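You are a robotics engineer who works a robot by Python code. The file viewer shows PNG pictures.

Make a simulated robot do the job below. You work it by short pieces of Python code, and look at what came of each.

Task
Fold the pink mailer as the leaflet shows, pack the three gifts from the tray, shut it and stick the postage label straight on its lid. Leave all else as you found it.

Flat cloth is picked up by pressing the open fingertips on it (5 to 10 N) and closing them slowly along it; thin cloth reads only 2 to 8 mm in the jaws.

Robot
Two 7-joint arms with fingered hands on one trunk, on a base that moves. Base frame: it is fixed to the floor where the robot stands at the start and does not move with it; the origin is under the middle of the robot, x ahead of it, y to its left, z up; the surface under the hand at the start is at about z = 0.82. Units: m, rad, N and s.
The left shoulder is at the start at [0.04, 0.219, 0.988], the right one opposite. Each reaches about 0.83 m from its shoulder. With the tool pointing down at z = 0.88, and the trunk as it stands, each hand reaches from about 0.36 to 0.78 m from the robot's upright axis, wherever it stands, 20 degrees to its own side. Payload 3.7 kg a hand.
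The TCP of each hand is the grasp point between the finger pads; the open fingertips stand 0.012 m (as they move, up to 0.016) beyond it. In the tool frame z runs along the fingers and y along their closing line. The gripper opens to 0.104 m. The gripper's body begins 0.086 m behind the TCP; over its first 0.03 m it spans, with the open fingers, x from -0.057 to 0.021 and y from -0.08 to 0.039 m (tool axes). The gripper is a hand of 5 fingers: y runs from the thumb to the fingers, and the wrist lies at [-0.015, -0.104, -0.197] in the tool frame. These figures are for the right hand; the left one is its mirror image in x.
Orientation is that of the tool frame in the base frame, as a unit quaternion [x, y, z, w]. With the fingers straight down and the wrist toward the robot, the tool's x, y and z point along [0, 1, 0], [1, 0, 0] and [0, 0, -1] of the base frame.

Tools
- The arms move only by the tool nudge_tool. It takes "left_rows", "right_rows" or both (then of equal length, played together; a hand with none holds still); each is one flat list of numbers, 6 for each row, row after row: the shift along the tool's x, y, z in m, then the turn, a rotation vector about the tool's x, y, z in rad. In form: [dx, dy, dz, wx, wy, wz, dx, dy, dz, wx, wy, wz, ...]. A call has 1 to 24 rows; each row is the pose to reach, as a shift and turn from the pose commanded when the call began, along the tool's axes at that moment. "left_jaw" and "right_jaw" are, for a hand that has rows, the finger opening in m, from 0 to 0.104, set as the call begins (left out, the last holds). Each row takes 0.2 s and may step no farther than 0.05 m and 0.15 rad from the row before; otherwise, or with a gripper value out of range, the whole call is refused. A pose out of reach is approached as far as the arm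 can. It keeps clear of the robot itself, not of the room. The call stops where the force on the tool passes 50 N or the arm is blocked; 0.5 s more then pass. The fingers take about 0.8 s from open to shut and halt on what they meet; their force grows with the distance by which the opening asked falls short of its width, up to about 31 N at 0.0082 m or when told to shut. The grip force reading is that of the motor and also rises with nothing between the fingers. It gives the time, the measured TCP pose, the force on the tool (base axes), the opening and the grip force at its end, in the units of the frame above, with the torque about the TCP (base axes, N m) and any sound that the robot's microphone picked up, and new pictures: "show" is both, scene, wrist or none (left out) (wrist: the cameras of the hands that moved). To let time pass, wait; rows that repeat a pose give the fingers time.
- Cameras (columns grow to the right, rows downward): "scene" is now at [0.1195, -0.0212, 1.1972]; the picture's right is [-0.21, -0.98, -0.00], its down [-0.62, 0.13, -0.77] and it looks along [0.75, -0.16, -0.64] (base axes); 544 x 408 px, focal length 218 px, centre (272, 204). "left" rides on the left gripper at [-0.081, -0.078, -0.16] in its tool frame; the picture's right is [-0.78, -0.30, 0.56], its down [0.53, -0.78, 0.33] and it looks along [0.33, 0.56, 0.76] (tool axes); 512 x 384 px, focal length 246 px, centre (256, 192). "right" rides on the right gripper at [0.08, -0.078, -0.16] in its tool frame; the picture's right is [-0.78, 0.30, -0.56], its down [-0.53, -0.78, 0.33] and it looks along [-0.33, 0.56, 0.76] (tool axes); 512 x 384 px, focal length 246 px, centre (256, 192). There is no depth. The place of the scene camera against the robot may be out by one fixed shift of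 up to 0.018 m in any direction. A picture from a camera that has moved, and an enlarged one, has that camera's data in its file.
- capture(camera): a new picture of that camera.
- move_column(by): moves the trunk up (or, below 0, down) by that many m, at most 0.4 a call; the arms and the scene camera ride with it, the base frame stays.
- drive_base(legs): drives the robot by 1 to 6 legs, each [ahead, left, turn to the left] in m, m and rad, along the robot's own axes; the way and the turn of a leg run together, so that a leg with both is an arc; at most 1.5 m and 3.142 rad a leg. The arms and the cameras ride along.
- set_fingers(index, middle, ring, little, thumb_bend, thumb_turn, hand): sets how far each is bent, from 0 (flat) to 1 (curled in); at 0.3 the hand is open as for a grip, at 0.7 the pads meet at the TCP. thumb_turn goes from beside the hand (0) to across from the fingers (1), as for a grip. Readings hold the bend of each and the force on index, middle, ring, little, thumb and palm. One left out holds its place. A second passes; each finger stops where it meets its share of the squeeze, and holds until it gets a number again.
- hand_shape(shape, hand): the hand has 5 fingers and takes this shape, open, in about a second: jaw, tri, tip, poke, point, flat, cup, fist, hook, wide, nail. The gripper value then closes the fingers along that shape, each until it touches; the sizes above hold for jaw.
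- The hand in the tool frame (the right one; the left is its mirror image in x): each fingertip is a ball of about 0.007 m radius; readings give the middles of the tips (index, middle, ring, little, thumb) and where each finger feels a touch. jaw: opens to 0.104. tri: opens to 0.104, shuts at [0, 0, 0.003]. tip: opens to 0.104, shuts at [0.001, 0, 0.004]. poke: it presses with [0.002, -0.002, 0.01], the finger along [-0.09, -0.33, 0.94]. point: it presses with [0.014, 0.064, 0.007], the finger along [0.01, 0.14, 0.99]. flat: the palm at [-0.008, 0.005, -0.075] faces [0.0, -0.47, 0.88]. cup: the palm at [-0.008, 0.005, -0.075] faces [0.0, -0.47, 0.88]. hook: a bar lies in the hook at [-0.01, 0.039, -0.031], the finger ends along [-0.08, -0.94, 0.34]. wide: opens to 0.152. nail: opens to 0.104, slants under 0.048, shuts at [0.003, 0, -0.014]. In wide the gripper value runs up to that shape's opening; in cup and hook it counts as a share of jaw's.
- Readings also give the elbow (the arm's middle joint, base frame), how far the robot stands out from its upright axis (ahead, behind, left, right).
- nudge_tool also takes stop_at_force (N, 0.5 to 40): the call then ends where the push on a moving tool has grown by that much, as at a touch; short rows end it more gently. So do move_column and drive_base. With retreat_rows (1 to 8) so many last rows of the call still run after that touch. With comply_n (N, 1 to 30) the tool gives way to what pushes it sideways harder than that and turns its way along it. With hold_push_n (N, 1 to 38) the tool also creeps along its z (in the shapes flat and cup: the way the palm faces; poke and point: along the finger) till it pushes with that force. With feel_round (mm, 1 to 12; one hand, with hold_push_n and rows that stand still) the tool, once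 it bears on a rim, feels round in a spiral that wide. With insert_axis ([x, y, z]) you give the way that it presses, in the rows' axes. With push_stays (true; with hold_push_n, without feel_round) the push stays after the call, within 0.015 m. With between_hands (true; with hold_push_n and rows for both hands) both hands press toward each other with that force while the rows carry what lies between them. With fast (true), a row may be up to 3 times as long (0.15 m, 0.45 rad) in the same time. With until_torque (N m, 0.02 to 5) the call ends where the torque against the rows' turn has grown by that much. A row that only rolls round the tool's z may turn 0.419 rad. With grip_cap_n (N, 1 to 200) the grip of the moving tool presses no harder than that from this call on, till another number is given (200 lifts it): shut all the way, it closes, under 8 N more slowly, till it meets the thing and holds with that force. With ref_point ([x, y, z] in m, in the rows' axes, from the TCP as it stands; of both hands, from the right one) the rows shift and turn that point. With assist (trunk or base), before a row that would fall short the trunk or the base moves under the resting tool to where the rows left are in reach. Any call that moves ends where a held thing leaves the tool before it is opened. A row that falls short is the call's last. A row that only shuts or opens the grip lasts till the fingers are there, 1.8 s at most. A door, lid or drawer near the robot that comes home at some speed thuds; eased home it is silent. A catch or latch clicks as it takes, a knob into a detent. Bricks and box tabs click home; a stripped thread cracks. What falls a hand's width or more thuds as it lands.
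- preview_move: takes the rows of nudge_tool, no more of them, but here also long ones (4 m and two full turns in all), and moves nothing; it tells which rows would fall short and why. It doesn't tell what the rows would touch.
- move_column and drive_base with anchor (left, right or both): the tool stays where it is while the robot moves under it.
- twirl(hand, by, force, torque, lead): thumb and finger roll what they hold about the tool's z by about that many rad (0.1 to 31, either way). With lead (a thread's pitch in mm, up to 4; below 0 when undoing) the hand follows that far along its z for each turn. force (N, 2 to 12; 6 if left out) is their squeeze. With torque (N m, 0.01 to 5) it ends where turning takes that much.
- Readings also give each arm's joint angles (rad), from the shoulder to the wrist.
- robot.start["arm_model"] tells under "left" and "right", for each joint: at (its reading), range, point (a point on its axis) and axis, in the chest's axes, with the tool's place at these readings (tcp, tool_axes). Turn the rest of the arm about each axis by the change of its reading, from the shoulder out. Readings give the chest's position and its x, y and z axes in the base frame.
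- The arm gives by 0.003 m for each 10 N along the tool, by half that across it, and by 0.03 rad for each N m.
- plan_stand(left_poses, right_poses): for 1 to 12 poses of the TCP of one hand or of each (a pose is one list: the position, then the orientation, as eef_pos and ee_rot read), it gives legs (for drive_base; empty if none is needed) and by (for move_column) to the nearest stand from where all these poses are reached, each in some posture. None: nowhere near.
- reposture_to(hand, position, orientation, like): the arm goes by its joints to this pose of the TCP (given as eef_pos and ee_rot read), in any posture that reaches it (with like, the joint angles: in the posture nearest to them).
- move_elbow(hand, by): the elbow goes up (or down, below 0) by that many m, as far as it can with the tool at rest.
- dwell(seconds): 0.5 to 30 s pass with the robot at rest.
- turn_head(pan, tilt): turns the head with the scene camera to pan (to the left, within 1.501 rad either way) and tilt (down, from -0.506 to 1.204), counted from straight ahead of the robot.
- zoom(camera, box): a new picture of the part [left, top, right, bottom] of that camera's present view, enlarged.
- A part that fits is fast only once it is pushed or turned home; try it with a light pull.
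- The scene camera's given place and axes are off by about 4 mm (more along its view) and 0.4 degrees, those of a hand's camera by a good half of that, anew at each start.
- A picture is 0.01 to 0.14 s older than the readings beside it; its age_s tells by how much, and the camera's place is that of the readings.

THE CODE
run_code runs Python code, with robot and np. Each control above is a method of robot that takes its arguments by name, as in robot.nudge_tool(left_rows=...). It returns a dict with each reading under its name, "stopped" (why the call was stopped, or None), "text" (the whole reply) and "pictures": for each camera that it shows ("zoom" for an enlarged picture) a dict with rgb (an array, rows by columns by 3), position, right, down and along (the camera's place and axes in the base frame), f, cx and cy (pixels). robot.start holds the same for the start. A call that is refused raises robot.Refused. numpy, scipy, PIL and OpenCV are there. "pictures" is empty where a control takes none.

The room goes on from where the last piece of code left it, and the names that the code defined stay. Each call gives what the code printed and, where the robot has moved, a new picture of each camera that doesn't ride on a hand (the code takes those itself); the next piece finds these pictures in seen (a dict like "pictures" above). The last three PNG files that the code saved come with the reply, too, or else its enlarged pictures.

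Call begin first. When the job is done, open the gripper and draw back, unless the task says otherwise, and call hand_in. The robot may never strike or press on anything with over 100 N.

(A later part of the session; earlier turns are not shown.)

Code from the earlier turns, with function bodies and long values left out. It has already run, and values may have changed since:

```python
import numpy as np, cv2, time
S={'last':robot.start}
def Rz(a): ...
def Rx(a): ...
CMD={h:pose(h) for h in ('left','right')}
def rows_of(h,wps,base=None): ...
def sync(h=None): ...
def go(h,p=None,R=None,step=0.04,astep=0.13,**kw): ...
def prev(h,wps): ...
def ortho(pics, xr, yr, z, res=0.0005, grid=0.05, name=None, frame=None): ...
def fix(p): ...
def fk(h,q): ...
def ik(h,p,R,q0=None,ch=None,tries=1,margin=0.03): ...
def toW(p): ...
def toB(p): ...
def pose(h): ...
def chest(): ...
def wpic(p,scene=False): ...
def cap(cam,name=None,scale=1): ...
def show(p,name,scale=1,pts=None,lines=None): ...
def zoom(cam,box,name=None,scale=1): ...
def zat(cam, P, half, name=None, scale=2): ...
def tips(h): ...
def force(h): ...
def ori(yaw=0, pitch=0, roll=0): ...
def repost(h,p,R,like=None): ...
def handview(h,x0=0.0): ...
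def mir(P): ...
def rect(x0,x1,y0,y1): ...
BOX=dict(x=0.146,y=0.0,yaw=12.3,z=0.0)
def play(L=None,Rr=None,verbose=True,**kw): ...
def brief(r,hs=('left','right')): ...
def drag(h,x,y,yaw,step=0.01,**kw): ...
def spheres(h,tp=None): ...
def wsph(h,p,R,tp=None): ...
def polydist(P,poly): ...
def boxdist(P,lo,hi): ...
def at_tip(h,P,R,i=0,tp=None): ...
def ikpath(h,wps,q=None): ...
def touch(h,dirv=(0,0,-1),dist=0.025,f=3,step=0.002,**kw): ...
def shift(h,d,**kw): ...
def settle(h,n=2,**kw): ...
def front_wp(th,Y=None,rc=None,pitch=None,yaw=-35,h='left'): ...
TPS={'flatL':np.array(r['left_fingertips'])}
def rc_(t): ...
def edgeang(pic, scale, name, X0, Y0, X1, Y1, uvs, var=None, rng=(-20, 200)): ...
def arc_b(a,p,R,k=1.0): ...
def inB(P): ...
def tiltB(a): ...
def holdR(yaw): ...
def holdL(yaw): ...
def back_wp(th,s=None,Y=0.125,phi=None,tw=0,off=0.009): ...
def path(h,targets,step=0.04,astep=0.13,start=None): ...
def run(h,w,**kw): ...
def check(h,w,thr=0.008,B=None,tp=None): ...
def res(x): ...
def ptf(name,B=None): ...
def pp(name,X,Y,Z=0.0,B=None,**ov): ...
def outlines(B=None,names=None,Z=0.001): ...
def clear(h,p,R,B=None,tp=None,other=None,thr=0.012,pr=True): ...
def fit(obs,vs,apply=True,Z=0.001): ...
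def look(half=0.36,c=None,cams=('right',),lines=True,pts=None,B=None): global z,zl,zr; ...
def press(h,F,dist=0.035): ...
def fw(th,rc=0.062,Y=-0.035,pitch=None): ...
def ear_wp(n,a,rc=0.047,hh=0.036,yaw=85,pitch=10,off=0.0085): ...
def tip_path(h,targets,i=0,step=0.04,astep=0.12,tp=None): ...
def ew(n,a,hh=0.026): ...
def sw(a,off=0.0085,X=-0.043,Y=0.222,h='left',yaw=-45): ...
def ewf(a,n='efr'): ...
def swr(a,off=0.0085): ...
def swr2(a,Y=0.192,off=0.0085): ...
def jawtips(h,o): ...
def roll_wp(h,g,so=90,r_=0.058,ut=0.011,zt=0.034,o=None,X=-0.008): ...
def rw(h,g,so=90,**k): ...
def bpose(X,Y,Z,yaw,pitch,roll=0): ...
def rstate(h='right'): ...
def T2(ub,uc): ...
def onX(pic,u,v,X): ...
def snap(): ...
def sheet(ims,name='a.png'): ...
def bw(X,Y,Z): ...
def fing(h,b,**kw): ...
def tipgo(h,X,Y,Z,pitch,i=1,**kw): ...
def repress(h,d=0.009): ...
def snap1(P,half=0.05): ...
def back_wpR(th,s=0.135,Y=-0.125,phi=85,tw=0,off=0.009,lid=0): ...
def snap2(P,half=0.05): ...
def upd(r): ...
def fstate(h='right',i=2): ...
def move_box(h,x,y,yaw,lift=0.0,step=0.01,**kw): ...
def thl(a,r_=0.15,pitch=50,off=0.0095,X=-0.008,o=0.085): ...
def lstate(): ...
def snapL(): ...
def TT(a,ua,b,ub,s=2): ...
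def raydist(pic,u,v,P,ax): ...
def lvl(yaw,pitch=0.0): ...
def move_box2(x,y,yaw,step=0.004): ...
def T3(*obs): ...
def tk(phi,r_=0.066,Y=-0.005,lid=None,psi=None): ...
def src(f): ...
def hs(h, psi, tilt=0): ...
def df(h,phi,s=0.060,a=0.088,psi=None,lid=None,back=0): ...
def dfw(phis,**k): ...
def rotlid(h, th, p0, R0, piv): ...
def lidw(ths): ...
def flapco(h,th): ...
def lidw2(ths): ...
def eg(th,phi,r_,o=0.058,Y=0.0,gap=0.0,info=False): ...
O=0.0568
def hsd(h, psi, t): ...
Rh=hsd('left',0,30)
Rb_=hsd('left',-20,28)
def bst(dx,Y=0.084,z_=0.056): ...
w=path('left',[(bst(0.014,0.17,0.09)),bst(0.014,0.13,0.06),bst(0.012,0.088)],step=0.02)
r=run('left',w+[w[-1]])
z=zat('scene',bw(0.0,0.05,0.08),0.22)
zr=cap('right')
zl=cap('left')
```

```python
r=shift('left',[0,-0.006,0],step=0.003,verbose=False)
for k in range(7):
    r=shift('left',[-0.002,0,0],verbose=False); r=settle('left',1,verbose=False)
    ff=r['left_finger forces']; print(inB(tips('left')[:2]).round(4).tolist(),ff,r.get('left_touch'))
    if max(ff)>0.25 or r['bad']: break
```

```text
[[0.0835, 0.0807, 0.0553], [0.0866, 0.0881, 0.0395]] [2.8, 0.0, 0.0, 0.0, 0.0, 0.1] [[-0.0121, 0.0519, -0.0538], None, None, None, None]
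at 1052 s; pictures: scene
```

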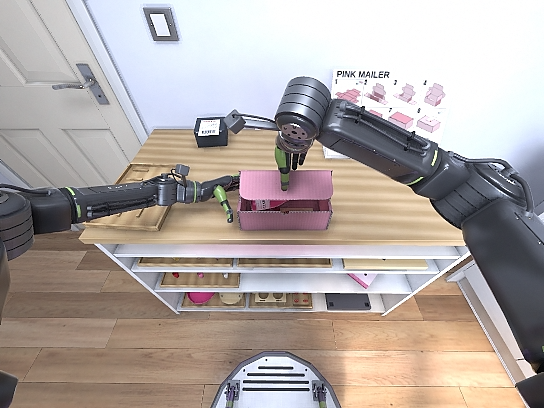

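```python
r=shift('left',[0.008,0.006,0],step=0.003); r=settle('left',1); print(r['left_bend'], inB(tips('left')).round(4))
z=zat('scene',bw(0.0,0.0,0.08),0.19); show(z,'a.png',2,lines=outlines())
zr=cap('right'); show(zr,'b.png',2,lines=outlines()); zl=cap('left'); show(zl,'c.png',2,lines=outlines())
```

```text
t=1052.7 stop=
 left p=[0.1113 0.1022 0.0454] F=[-0.7  0.2 -1.3] open=0.1520 ff=[0.0, 0.0, 0.0, 0.1, 0.0, 0.0] idx=[0.1915 0.0822 0.0574]
t=1053.0 stop=
 left p=[0.1113 0.102  0.0455] F=[-0.2  0.1  0.5] open=0.1520 ff=[0.0, 0.0, 0.0, 0.0, 0.1, 0.1] idx=[0.1916 0.082  0.0576]
[0.14, 0.16, 0.13, 0.0, 0.0, 1.0] [[ 0.0893  0.0864  0.0561]
 [ 0.0925  0.0938  0.0403]
 [ 0.0966  0.1044  0.0278]
 [ 0.0989  0.13    0.0206]
 [-0.0657  0.1471  0.0511]]
at 1053 s; pictures: scene, a.png, b.png, c.png
```

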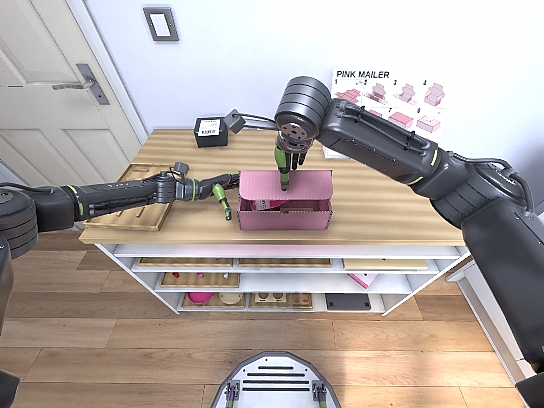

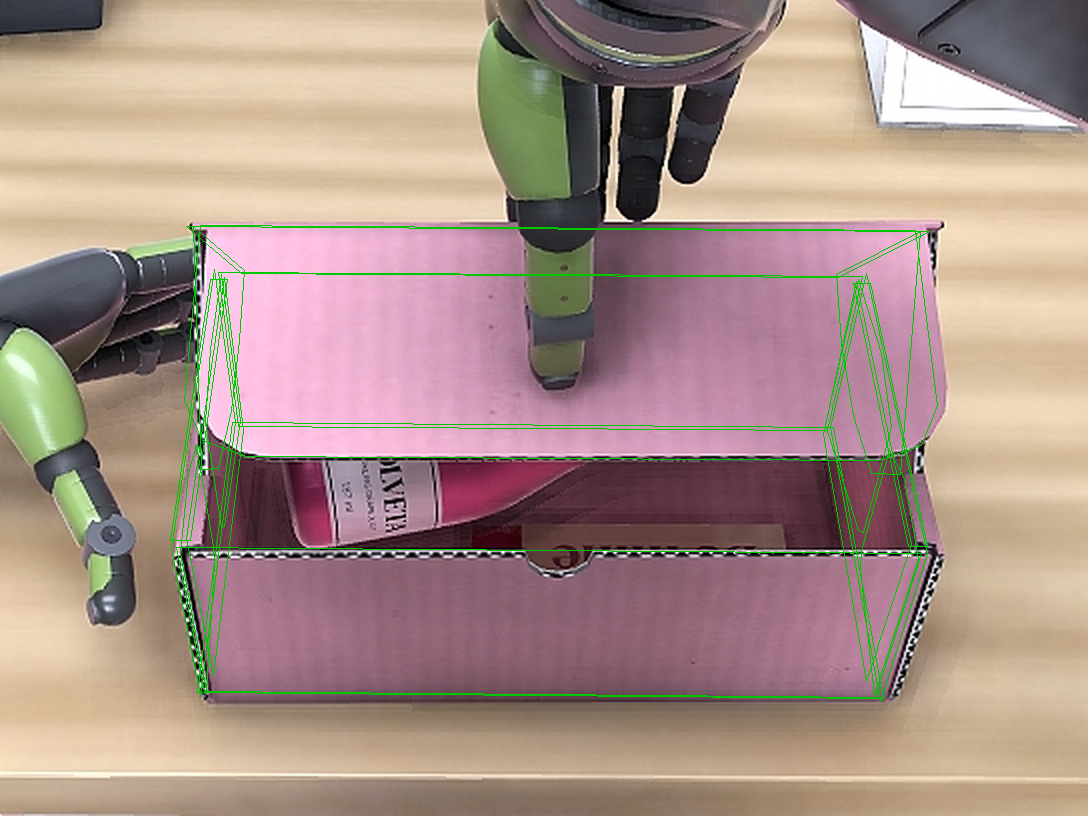

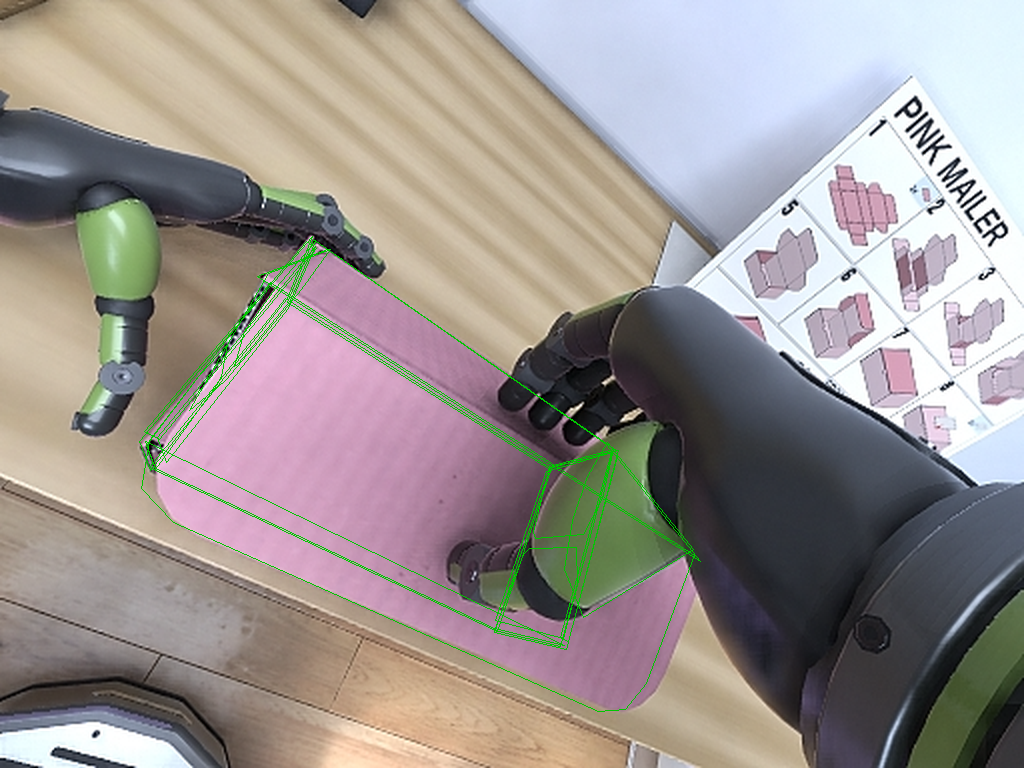

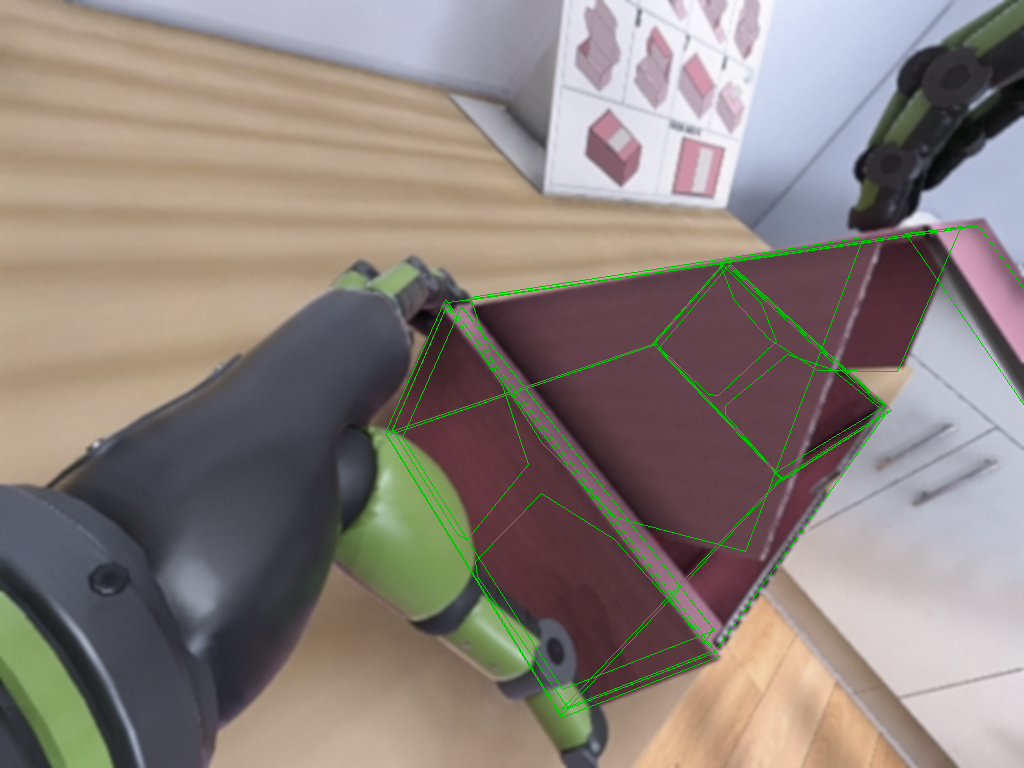

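```python
BOX.update(x=0.1018,y=-0.0063,yaw=0.3)
bd=np.array([0.19,0.225,0.21])
r=upd(robot.set_fingers(hand='left',index=bd[0],middle=bd[1],ring=bd[2])); print(inB(tips('left')).round(4),r['left_bend'],r['left_finger forces'])
for k in range(2):
    X=inB(tips('left')[:3])[:,0]; bd=bd+np.clip((X-0.0765)/0.176,-0.03,0.04)
    r=upd(robot.set_fingers(hand='left',index=bd[0],middle=bd[1],ring=bd[2])); print(inB(tips('left')[:3]).round(4),r['left_bend'],r['left_finger forces'],r.get('left_touch'))
    if max(r['left_finger forces'])>0.3: break
brief(r,['left','right']); print(inB(tips('right')).round(4))
```

```text
[[ 0.0813  0.0844  0.0543]
 [ 0.0853  0.089   0.0363]
 [ 0.0901  0.1008  0.0229]
 [ 0.101   0.1323  0.0223]
 [-0.0643  0.1495  0.0512]] [0.2, 0.2, 0.17, 0.0, 0.0, 1.0] [0.5, 0.1, 0.0, 0.1, 0.0, 0.0]
[[0.0778 0.0817 0.0545]
 [0.0759 0.0868 0.0342]
 [0.0826 0.0997 0.0219]] [0.23, 0.26, 0.25, 0.0, 0.0, 1.0] [3.4, 0.0, 0.0, 0.0, 0.1, 0.1] [[-0.0111, 0.0406, -0.0435], None, None, None, None]
t=1055.6 stop=
 left p=[0.1146 0.1013 0.0467] F=[3.1 0.7 0.8] open=0.1384 ff=[3.4, 0.0, 0.0, 0.0, 0.1, 0.1] idx=[0.1792 0.0759 0.056 ]
 right p=[ 0.0693 -0.0046  0.1751] F=[-0.8 -0.6  1.5] open=0.0565 ff=[0.0, 0.0, 0.1, 0.0, 1.6, 0.1] idx=[0.1043 0.0017 0.1698]
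[[ 0.0026  0.008   0.1683]
 [ 0.0027 -0.0093  0.1671]
 [ 0.0034 -0.0261  0.1714]
 [ 0.0068 -0.04    0.1823]
 [-0.0687  0.0019  0.1724]]
at 1056 s; pictures: scene
```

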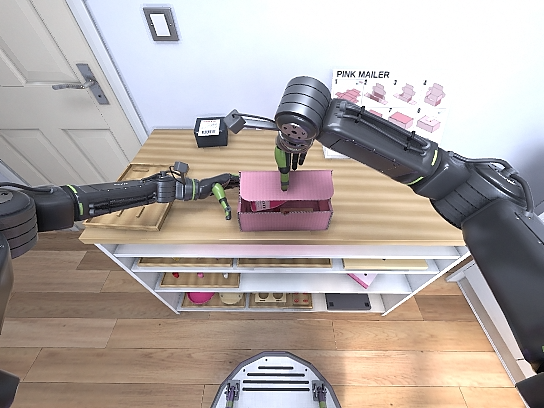

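```python
r=upd(robot.set_fingers(hand='left',index=0.19)); print(inB(tips('left')[:3]).round(4),r['left_bend'],r['left_finger forces'],r.get('left_touch'))
sync('left')
z=zat('scene',bw(0.0,0.0,0.08),0.19); show(z,'a.png',2,lines=outlines())
zr=cap('right'); show(zr,'b.png',2); zl=cap('left'); show(zl,'c.png',2)
```

```text
[[0.0802 0.0825 0.0534]
 [0.0735 0.0874 0.0316]
 [0.0802 0.1003 0.0193]] [0.18, 0.26, 0.25, 0.0, 0.0, 1.0] [0.6, 0.0, 0.1, 0.1, 0.0, 0.0] [[-0.0129, 0.04, -0.0451], None, None, None, None]
at 1057 s; pictures: scene, a.png, b.png, c.png
```

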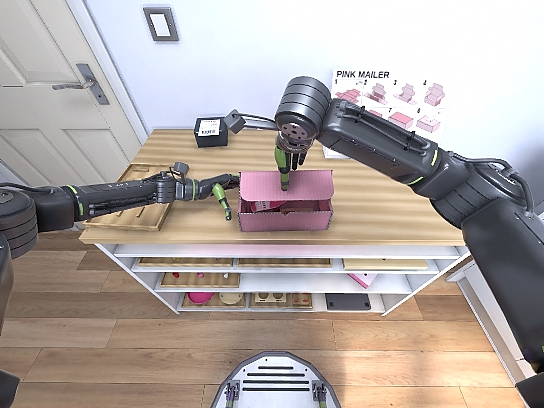

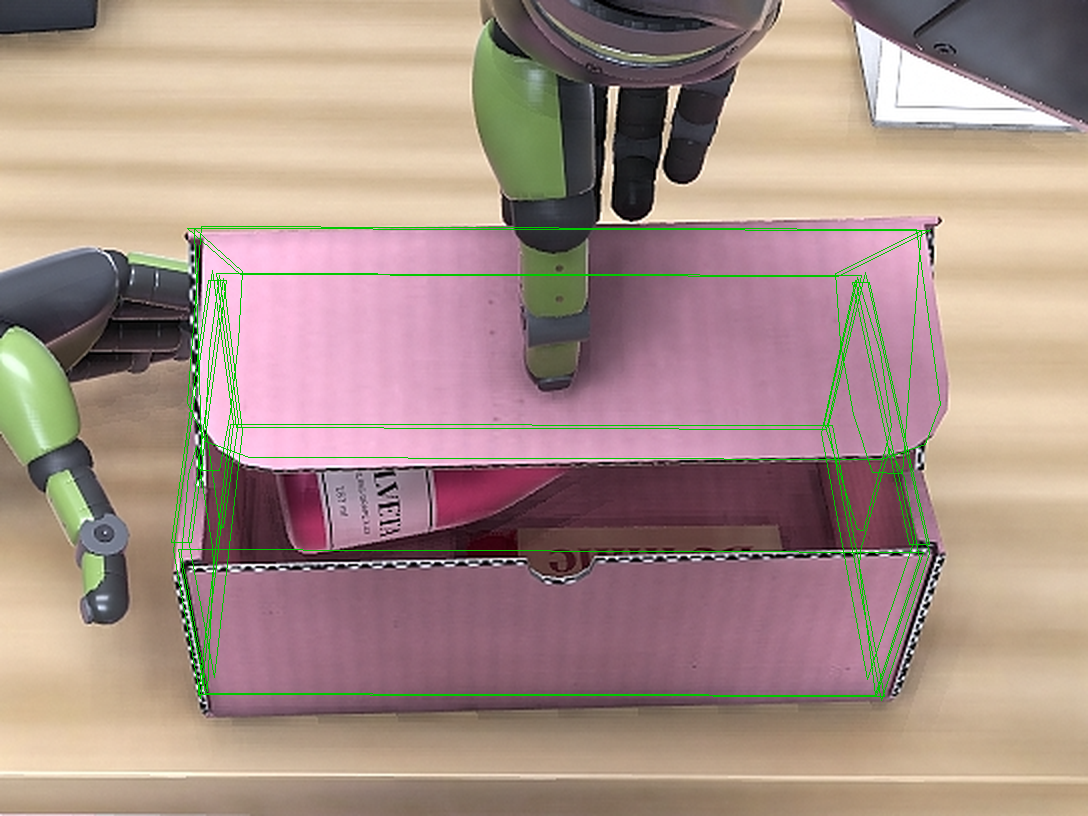

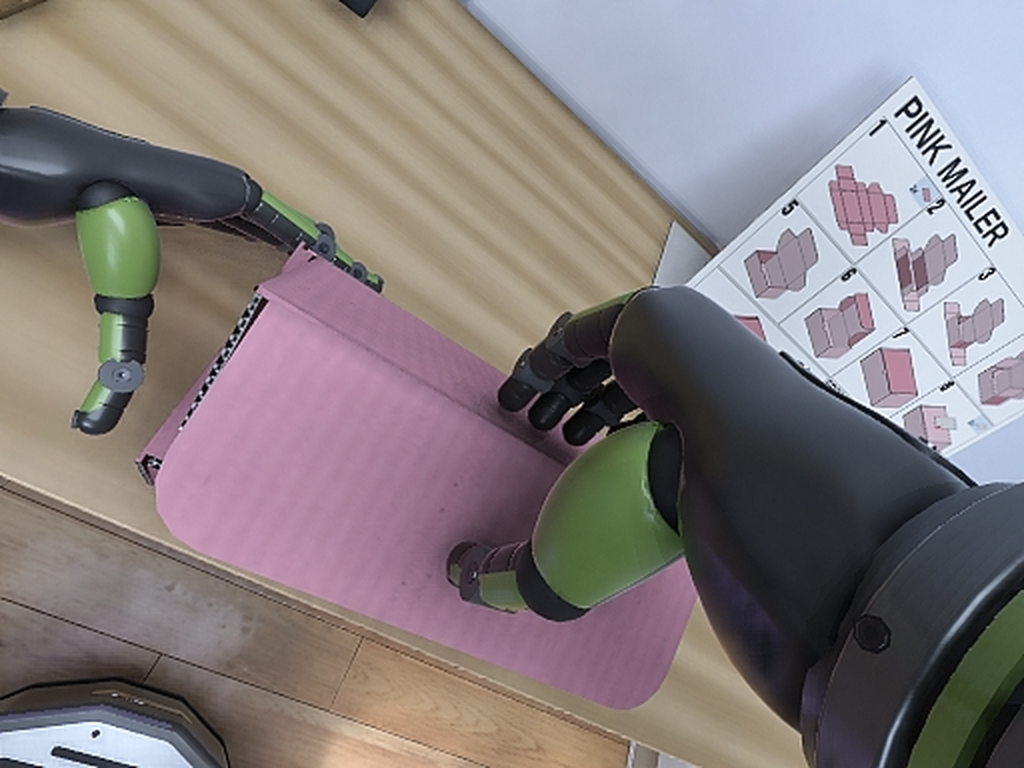

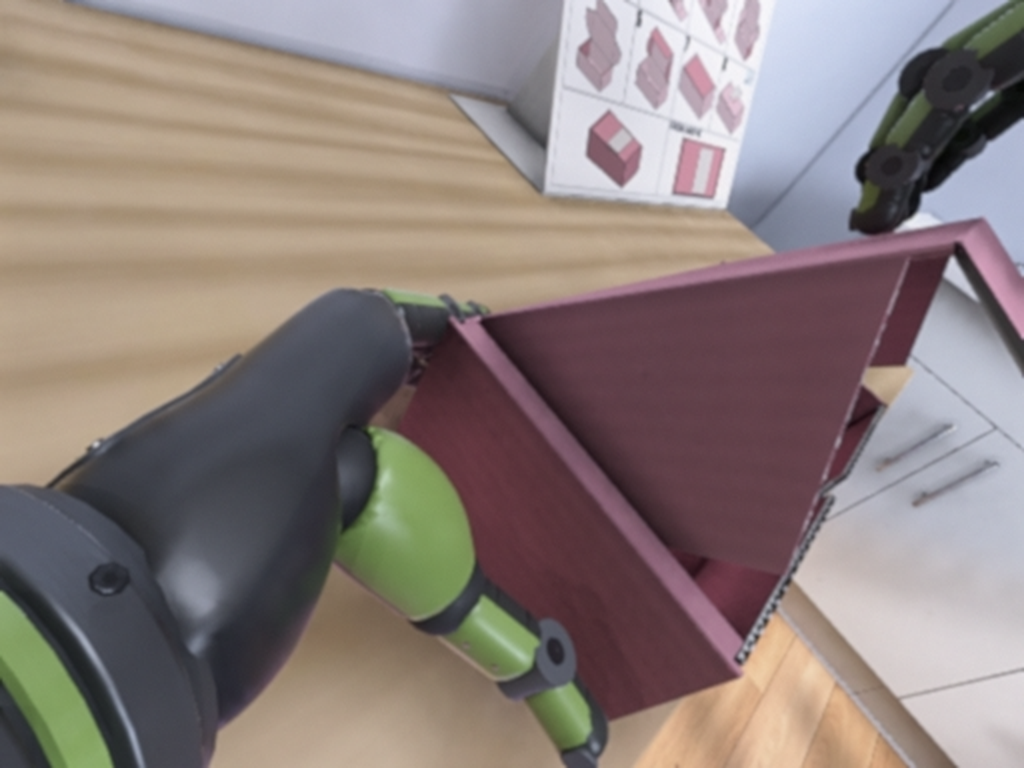

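```python
fit([(z,2,'f',-0.151,0.122,186,564),(z,2,'f',-0.151,-0.122,930,547),(z,2,'lid',0.281,0.113,189,236),(z,2,'lid',0.281,-0.113,939,223)],['x','y','yaw','lid'],Z=0)
print(inB(tips('right')).round(4))
EP=[(44,66,0.050),(44.5,70,0.0505),(45,74,0.051),(45.5,78,0.0515),(46,82,0.052),(46.5,86,0.0525),(47,90,0.053)]
w=path('right',[eg(*a,o=O,Y=0.003) for a in EP],step=0.003,astep=0.03); print(len(w))
r=run('right',w+[w[-1]]); brief(r,['left']); print(inB(tips('right')).round(4), r.get('right_touch'))
B_=dict(BOX,lid=47,tuck=90)
z=zat('scene',bw(0.0,0.0,0.08),0.19); show(z,'a.png',2,lines=outlines(B_))
zr=cap('right'); show(zr,'b.png',2,lines=outlines(B_)); zl=cap('left'); show(zl,'c.png',2,lines=outlines(B_))
```

```text
{'x': 0.1007, 'y': -0.0073, 'yaw': 2.0821, 'lid': 43.1356} res mm [0.1 0.8 0.8 1.5]
[[ 0.0037  0.0088  0.1684]
 [ 0.0033 -0.0085  0.1672]
 [ 0.0035 -0.0254  0.1715]
 [ 0.0065 -0.0393  0.1824]
 [-0.0677  0.0049  0.1725]]
15
t=1060.2 stop=
 right p=[ 0.0656 -0.0037  0.1559] F=[-2.8  1.6  2.6] open=0.0564 ff=[0.0, 0.0, 0.0, 0.0, 3.7, 0.1] idx=[0.1001 0.0039 0.1627]
t=1060.2 stop=
 left p=[0.112  0.1019 0.0443] F=[ 0.6  0.3 -0.6] open=0.1433 ff=[0.1, 0.1, 0.0, 0.0, 0.0, 0.0] idx=[0.183  0.0774 0.0538]
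[[-0.0002  0.0112  0.1612]
 [ 0.0004 -0.0061  0.1601]
 [-0.0003 -0.023   0.1643]
 [-0.0006 -0.0368  0.1756]
 [-0.0687  0.0048  0.1412]] [None, None, None, None, [0.0, -0.0322, 0.0085]]
at 1060 s; pictures: scene, a.png, b.png, c.png
```

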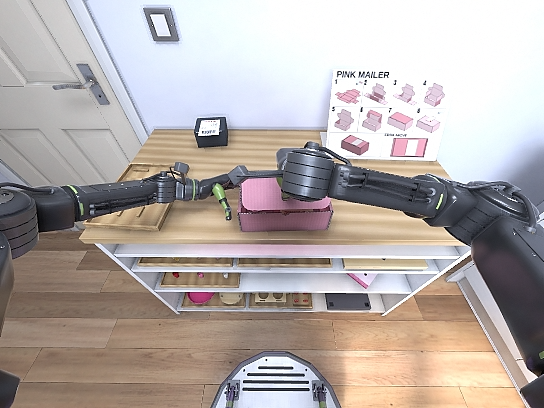

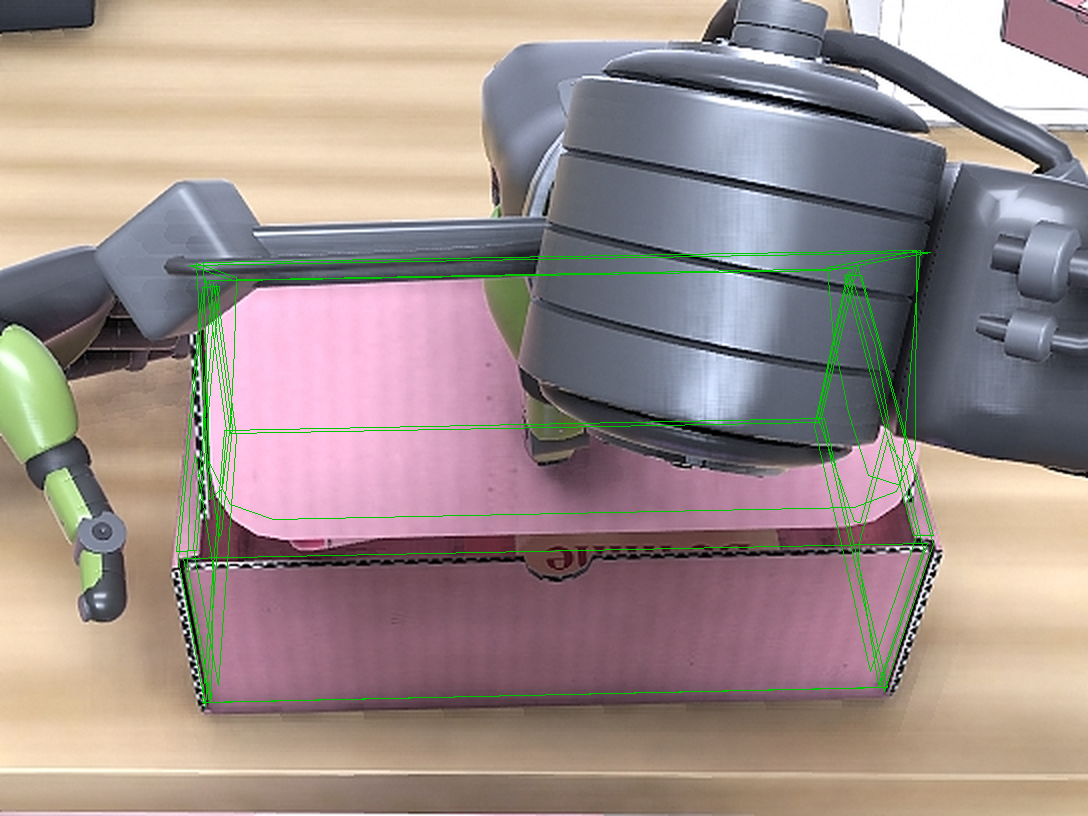

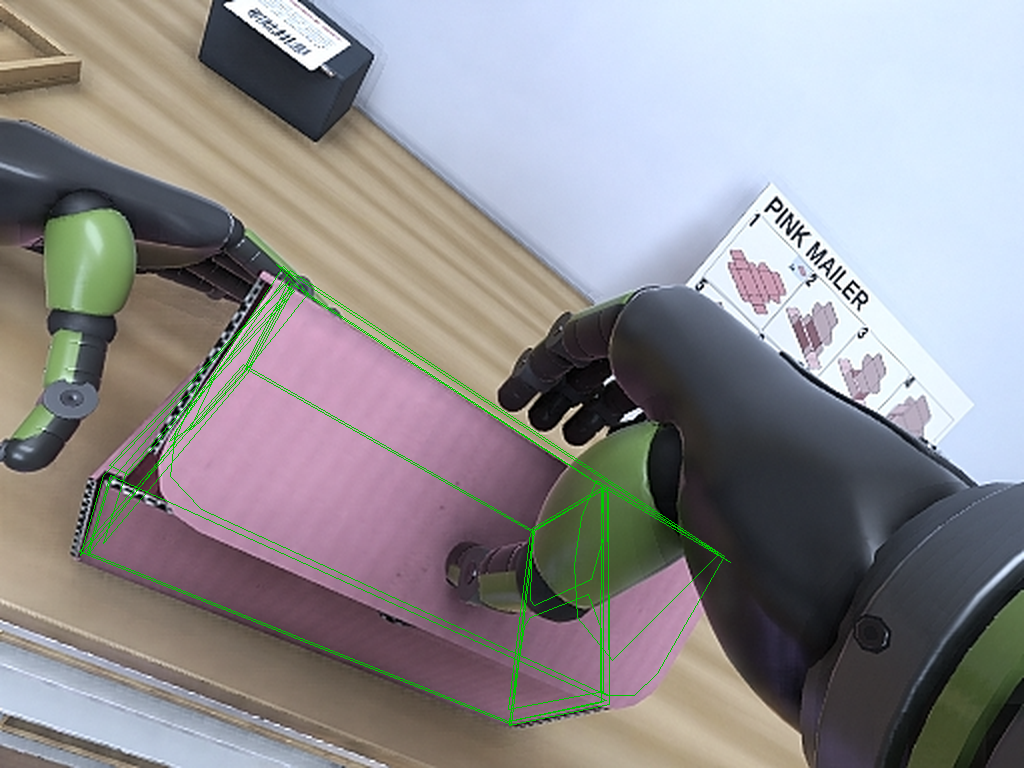

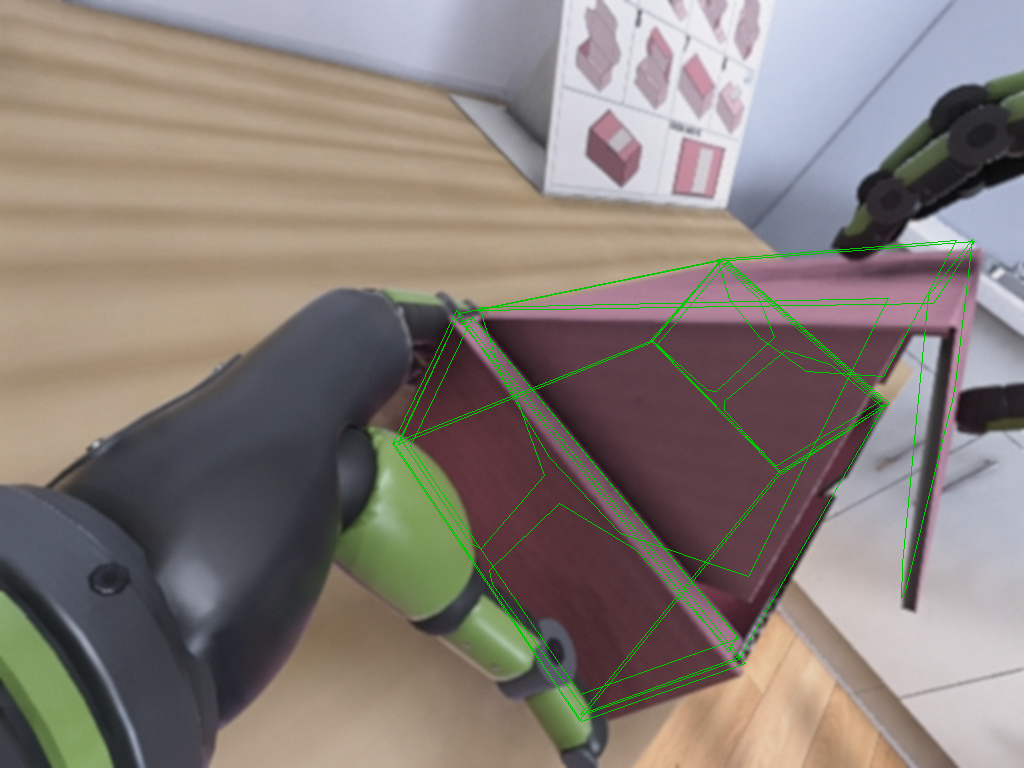

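```python
fit([(zl,2,'lid',0.281,0.113,957,327),(zr,2,'lid',0.281,0.113,266,275),(z,2,'tuck',0.36,0.09,280,541),(z,2,'tuck',0.36,-0.09,835,521),(zl,2,'tuck',0.36,0.09,909,609)],['lid','tuck'],Z=0)
def state(th):
    T=inB(pp('lid',0.281,0,0,lid=th))[0][[0,2]]; C=inB(tips('right')[4])[0][[0,2]]; d=C-T
    r_=np.sqrt(d@d-0.0085**2); f=np.degrees(np.arctan2(-d[0],d[1])+np.arctan2(0.0085,r_)); phi=f-(th+BOX['b']-90)
    v=np.array([-np.sin(np.radians(f)),np.cos(np.radians(f))]); t=np.radians(th+BOX['b']-90)
    gap=(inB(tips('right')[:2])[:,[0,2]]-T)@np.array([np.cos(t),np.sin(t)])-0.0085
    print('th %.1f phi %.1f r %.4f tip'%(th,phi,r_),(T+0.078*v).round(4),'finger gap',gap.round(4))
state(BOX['lid'])
EP=[(49.5,90,0.049),(50,94,0.050),(50,98,0.051),(50,101,0.052)]
w=path('right',[eg(*a,o=O,Y=0.002,info=True) for a in EP],step=0.003,astep=0.03); print(len(w))
r=run('right',w+[w[-1]]); brief(r,['left']); print(inB(tips('right')).round(4), r.get('right_touch'))
B_=dict(BOX,lid=50,tuck=100); state(50)
z=zat('scene',bw(0.0,0.0,0.08),0.19); show(z,'a.png',2,lines=outlines(B_))
zr=cap('right'); show(zr,'b.png',2,lines=outlines(B_)); zl=cap('left'); show(zl,'c.png',2,lines=outlines(B_))
```

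```text
{'lid': 49.4021, 'tuck': 87.9181} res mm [6.8 0.9 2.3 6.4 1.4]
th 49.4 phi 84.6 r 0.0474 tip [-0.0852  0.1141] finger gap [0.0055 0.005 ]
th 50 phi 90 r 0.049 d 0.034 pitch 12.9 tip [-0.08    0.1087] thumb [-0.0672  0.1361] fing [0.0028 0.151 ]
th 50 phi 94 r 0.050 d 0.036 pitch 15.4 tip [-0.0759  0.104 ] thumb [-0.0659  0.1315] fing [0.0033 0.1495]
th 50 phi 98 r 0.051 d 0.037 pitch 17.1 tip [-0.0715  0.1009] thumb [-0.064   0.1281] fing [0.0047 0.1483]
th 50 phi 101 r 0.052 d 0.039 pitch 18.6 tip [-0.068   0.0987] thumb [-0.0624  0.1255] fing [0.0058 0.1474]
7
t=1062.3 stop=
 right p=[ 0.0706 -0.0041  0.1441] F=[-1.7 -0.9  1.8] open=0.0560 ff=[0.1, 0.0, 0.0, 0.0, 3.7, 0.0] idx=[0.1048 0.0035 0.1524]
t=1062.3 stop=
 left p=[0.1121 0.1015 0.0444] F=[ 0.9 -0.1 -0.3] open=0.1447 ff=[0.9, 0.0, 0.0, 0.0, 0.1, 0.1] idx=[0.184  0.0772 0.055 ]
[[ 0.0044  0.0106  0.1509]
 [ 0.0051 -0.0067  0.1498]
 [ 0.0043 -0.0236  0.154 ]
 [ 0.0034 -0.0374  0.1654]
 [-0.0629  0.003   0.128 ]] [None, None, None, None, [0.0004, -0.0315, 0.007]]
th 50.0 phi 99.1 r 0.0504 tip [-0.0702  0.1001] finger gap [0.0018 0.0014]
at 1062 s; pictures: scene, a.png, b.png, c.png
```

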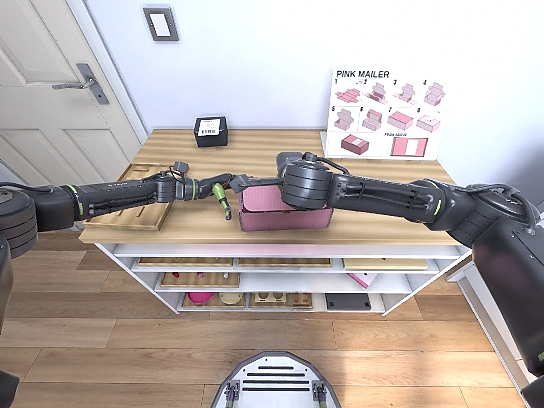

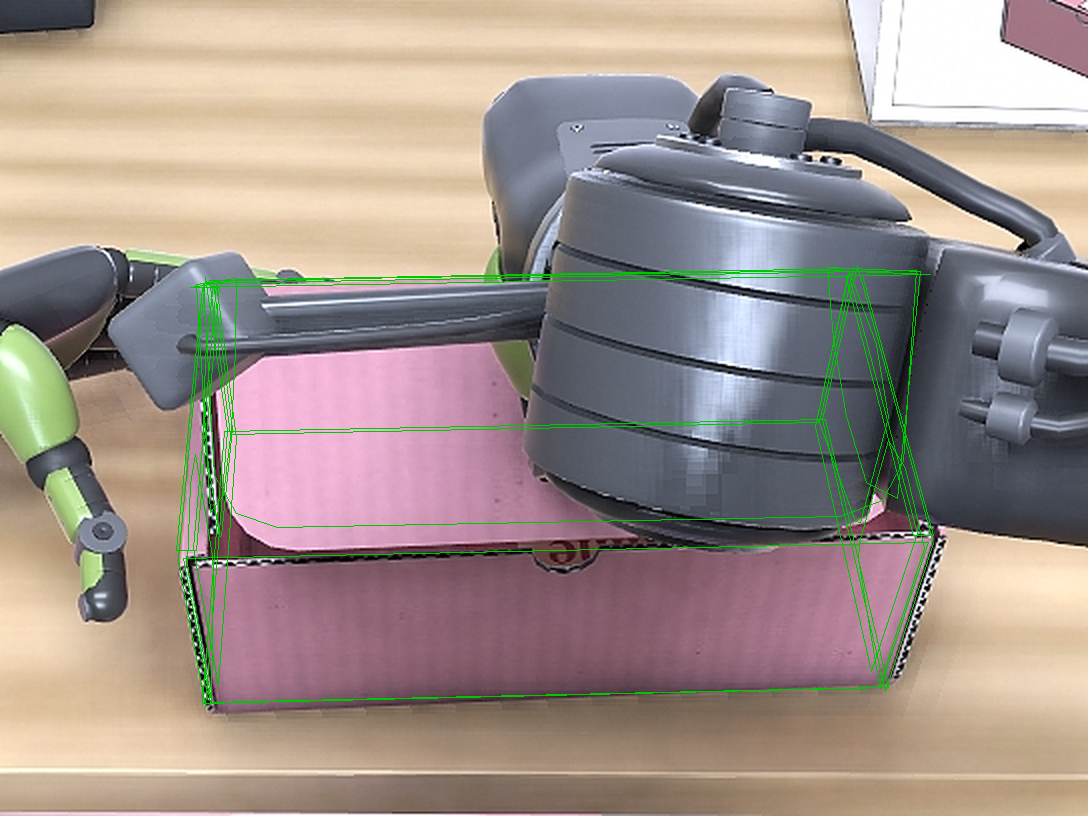

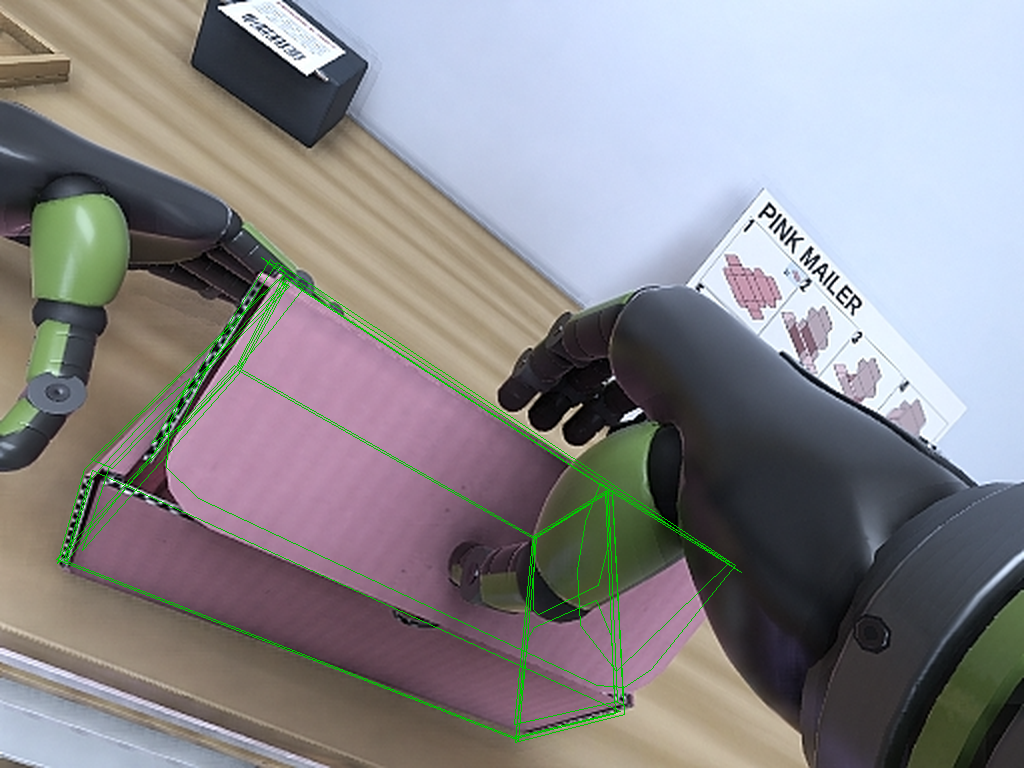

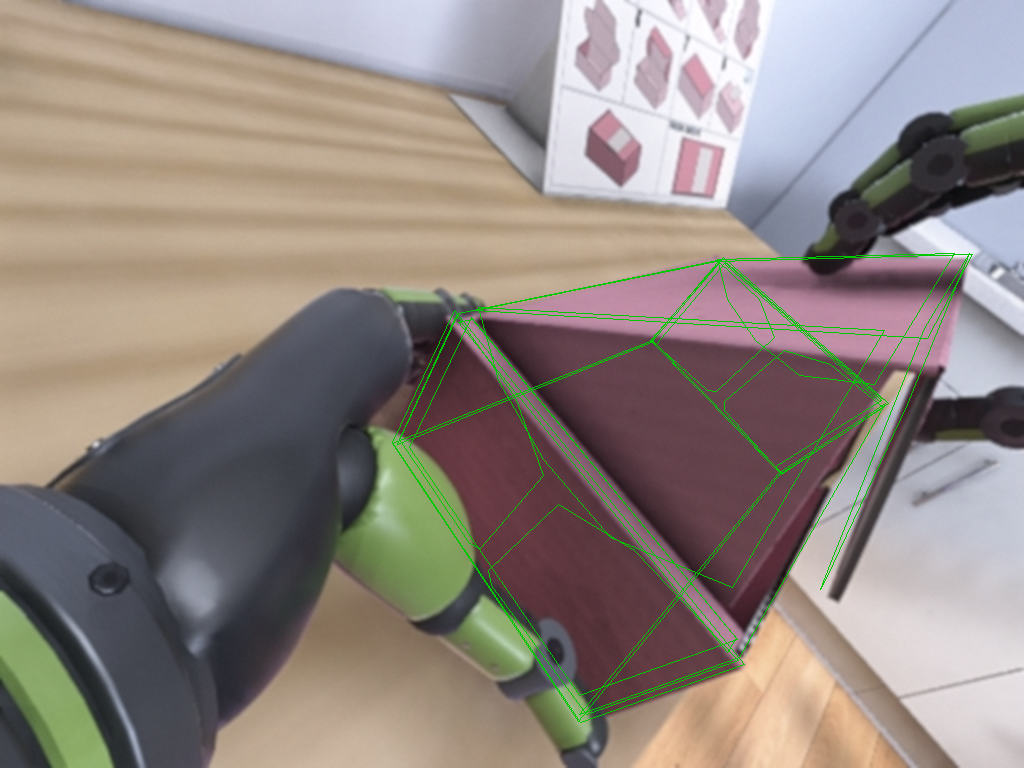

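```python
fit([(z,2,'f',-0.151,0.122,193,562),(z,2,'f',-0.151,-0.122,928,527),(zl,2,'f',-0.151,0.122,741,661),(zr,2,'f',-0.151,0.122,107,479),(zl,2,'lid',0.281,0.113,940,368),(zr,2,'lid',0.281,0.113,267,275),(z,2,'tuck',0.36,0.09,292,549),(zl,2,'tuck',0.36,0.09,835,598)],['x','y','yaw','lid','tuck'],Z=0)
state(BOX['lid']); print(inB(pp('tuck',0.36,0.0,0)), inB(pp('f',-0.151,0,0)), inB(tips('left')).round(4))
zl2=zoom('left',[340,150,500,350],'c.png',2); show(zl2,'c.png',2,lines=outlines())
show(z,'a.png',2,lines=outlines())
```

```text
{'x': 0.1041, 'y': -0.0084, 'yaw': 4.0419, 'lid': 52.6964, 'tuck': 95.909} res mm [0.5 2.2 3.4 3.1 4.  2.8 0.6 1.9]
th 52.7 phi 94.1 r 0.0465 tip [-0.0767  0.0971] finger gap [0.0043 0.0035]
[[-0.0746 -0.      0.0958]] [[-0.0673 -0.      0.0824]] [[ 0.0858  0.0797  0.0535]
 [ 0.0767  0.0842  0.0317]
 [ 0.0843  0.0966  0.0195]
 [ 0.1078  0.127   0.0211]
 [-0.0559  0.1549  0.05  ]]
at 1062 s; pictures: c.png, a.png
```

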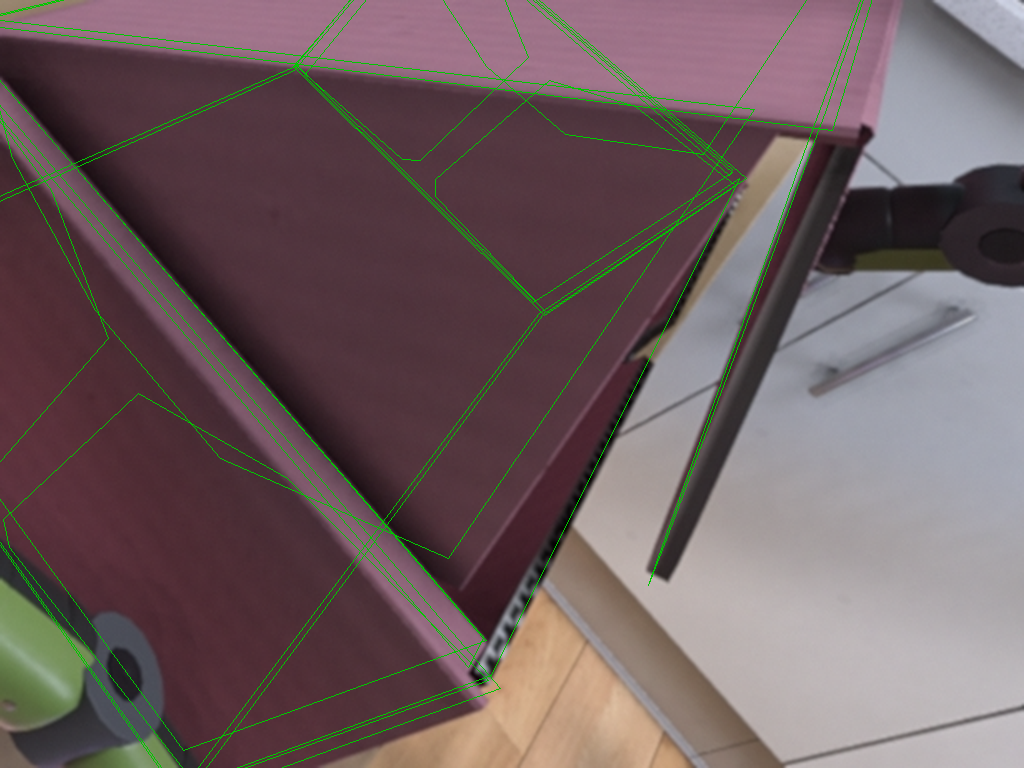

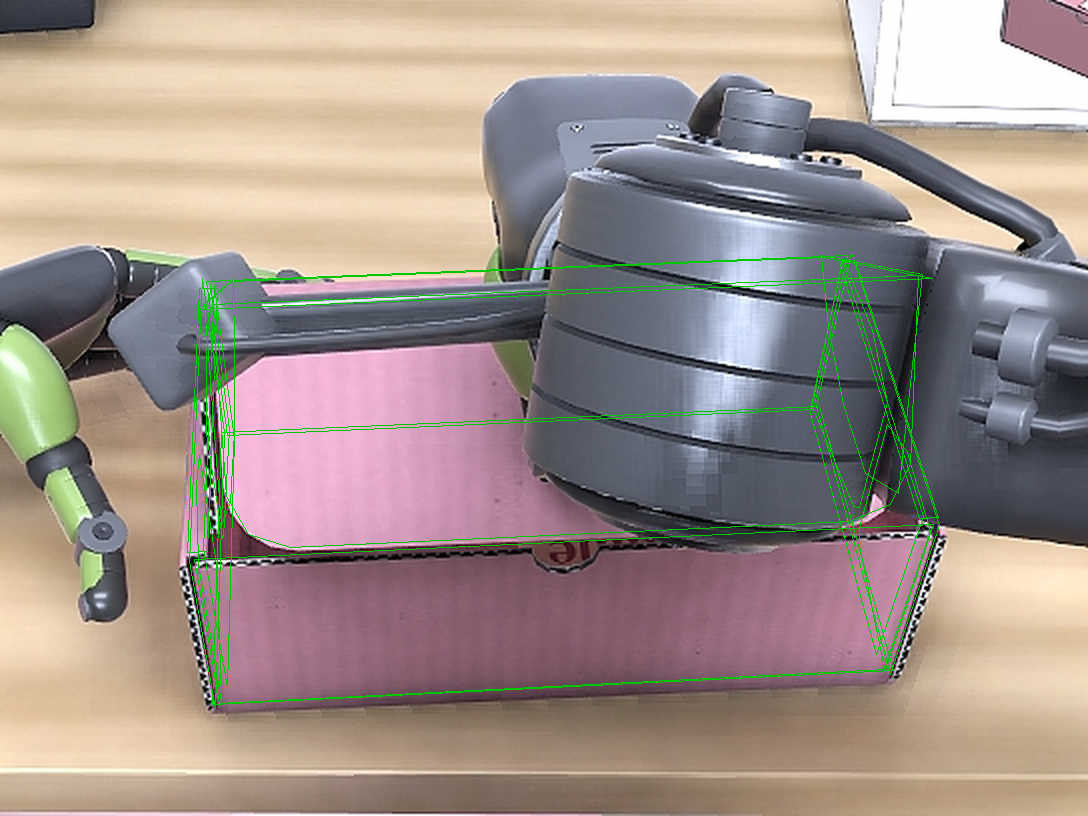

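```python
p,R=CMD['right']; Yb_=Rz(BOX['yaw'])@np.array([0,1.,0])
R2=Rz(2)@R; tp4=np.array(S['last']['right_fingertips'])[4]
P0=p+R@tp4
w=path('right',[(P0+Yb_*0.058+[0,0,0.002]-R2@tp4,R2)],step=0.005)
check('right',w[-1:],thr=0.002)
r=run('right',w+[w[-1]]); brief(r,['left']); print(inB(tips('right')).round(4), r.get('right_touch'))
z=zat('scene',bw(0.0,0.0,0.08),0.19); show(z,'a.png',2,lines=outlines())
zr=cap('right'); show(zr,'b.png',2,lines=outlines()); zl=zoom('left',[300,130,500,350],'c.png',2); show(zl,'c.png',2)
```

```text
0 [0.0674 0.0527 0.1434] tuck:thumbtip -1
every row is in reach
t=1065.4 stop=
 right p=[0.0671 0.0532 0.1453] F=[-2.1 -1.7  1.5] open=0.0566 ff=[0.0, 0.0, 0.0, 0.0, 2.9, 0.1] idx=[0.101  0.0619 0.1535]
t=1065.4 stop=
 left p=[0.1128 0.1015 0.0453] F=[ 2.7  1.  -0.6] open=0.1411 ff=[2.5, 0.0, 0.0, 0.0, 0.0, 0.1] idx=[0.1797 0.0756 0.0555]
[[ 0.0019  0.0703  0.152 ]
 [ 0.0026  0.053   0.151 ]
 [ 0.0017  0.0362  0.1553]
 [ 0.0009  0.0224  0.1667]
 [-0.0654  0.0651  0.1297]] [None, None, None, None, [-0.0003, -0.0321, 0.0077]]
at 1065 s; pictures: scene, a.png, b.png, c.png
```

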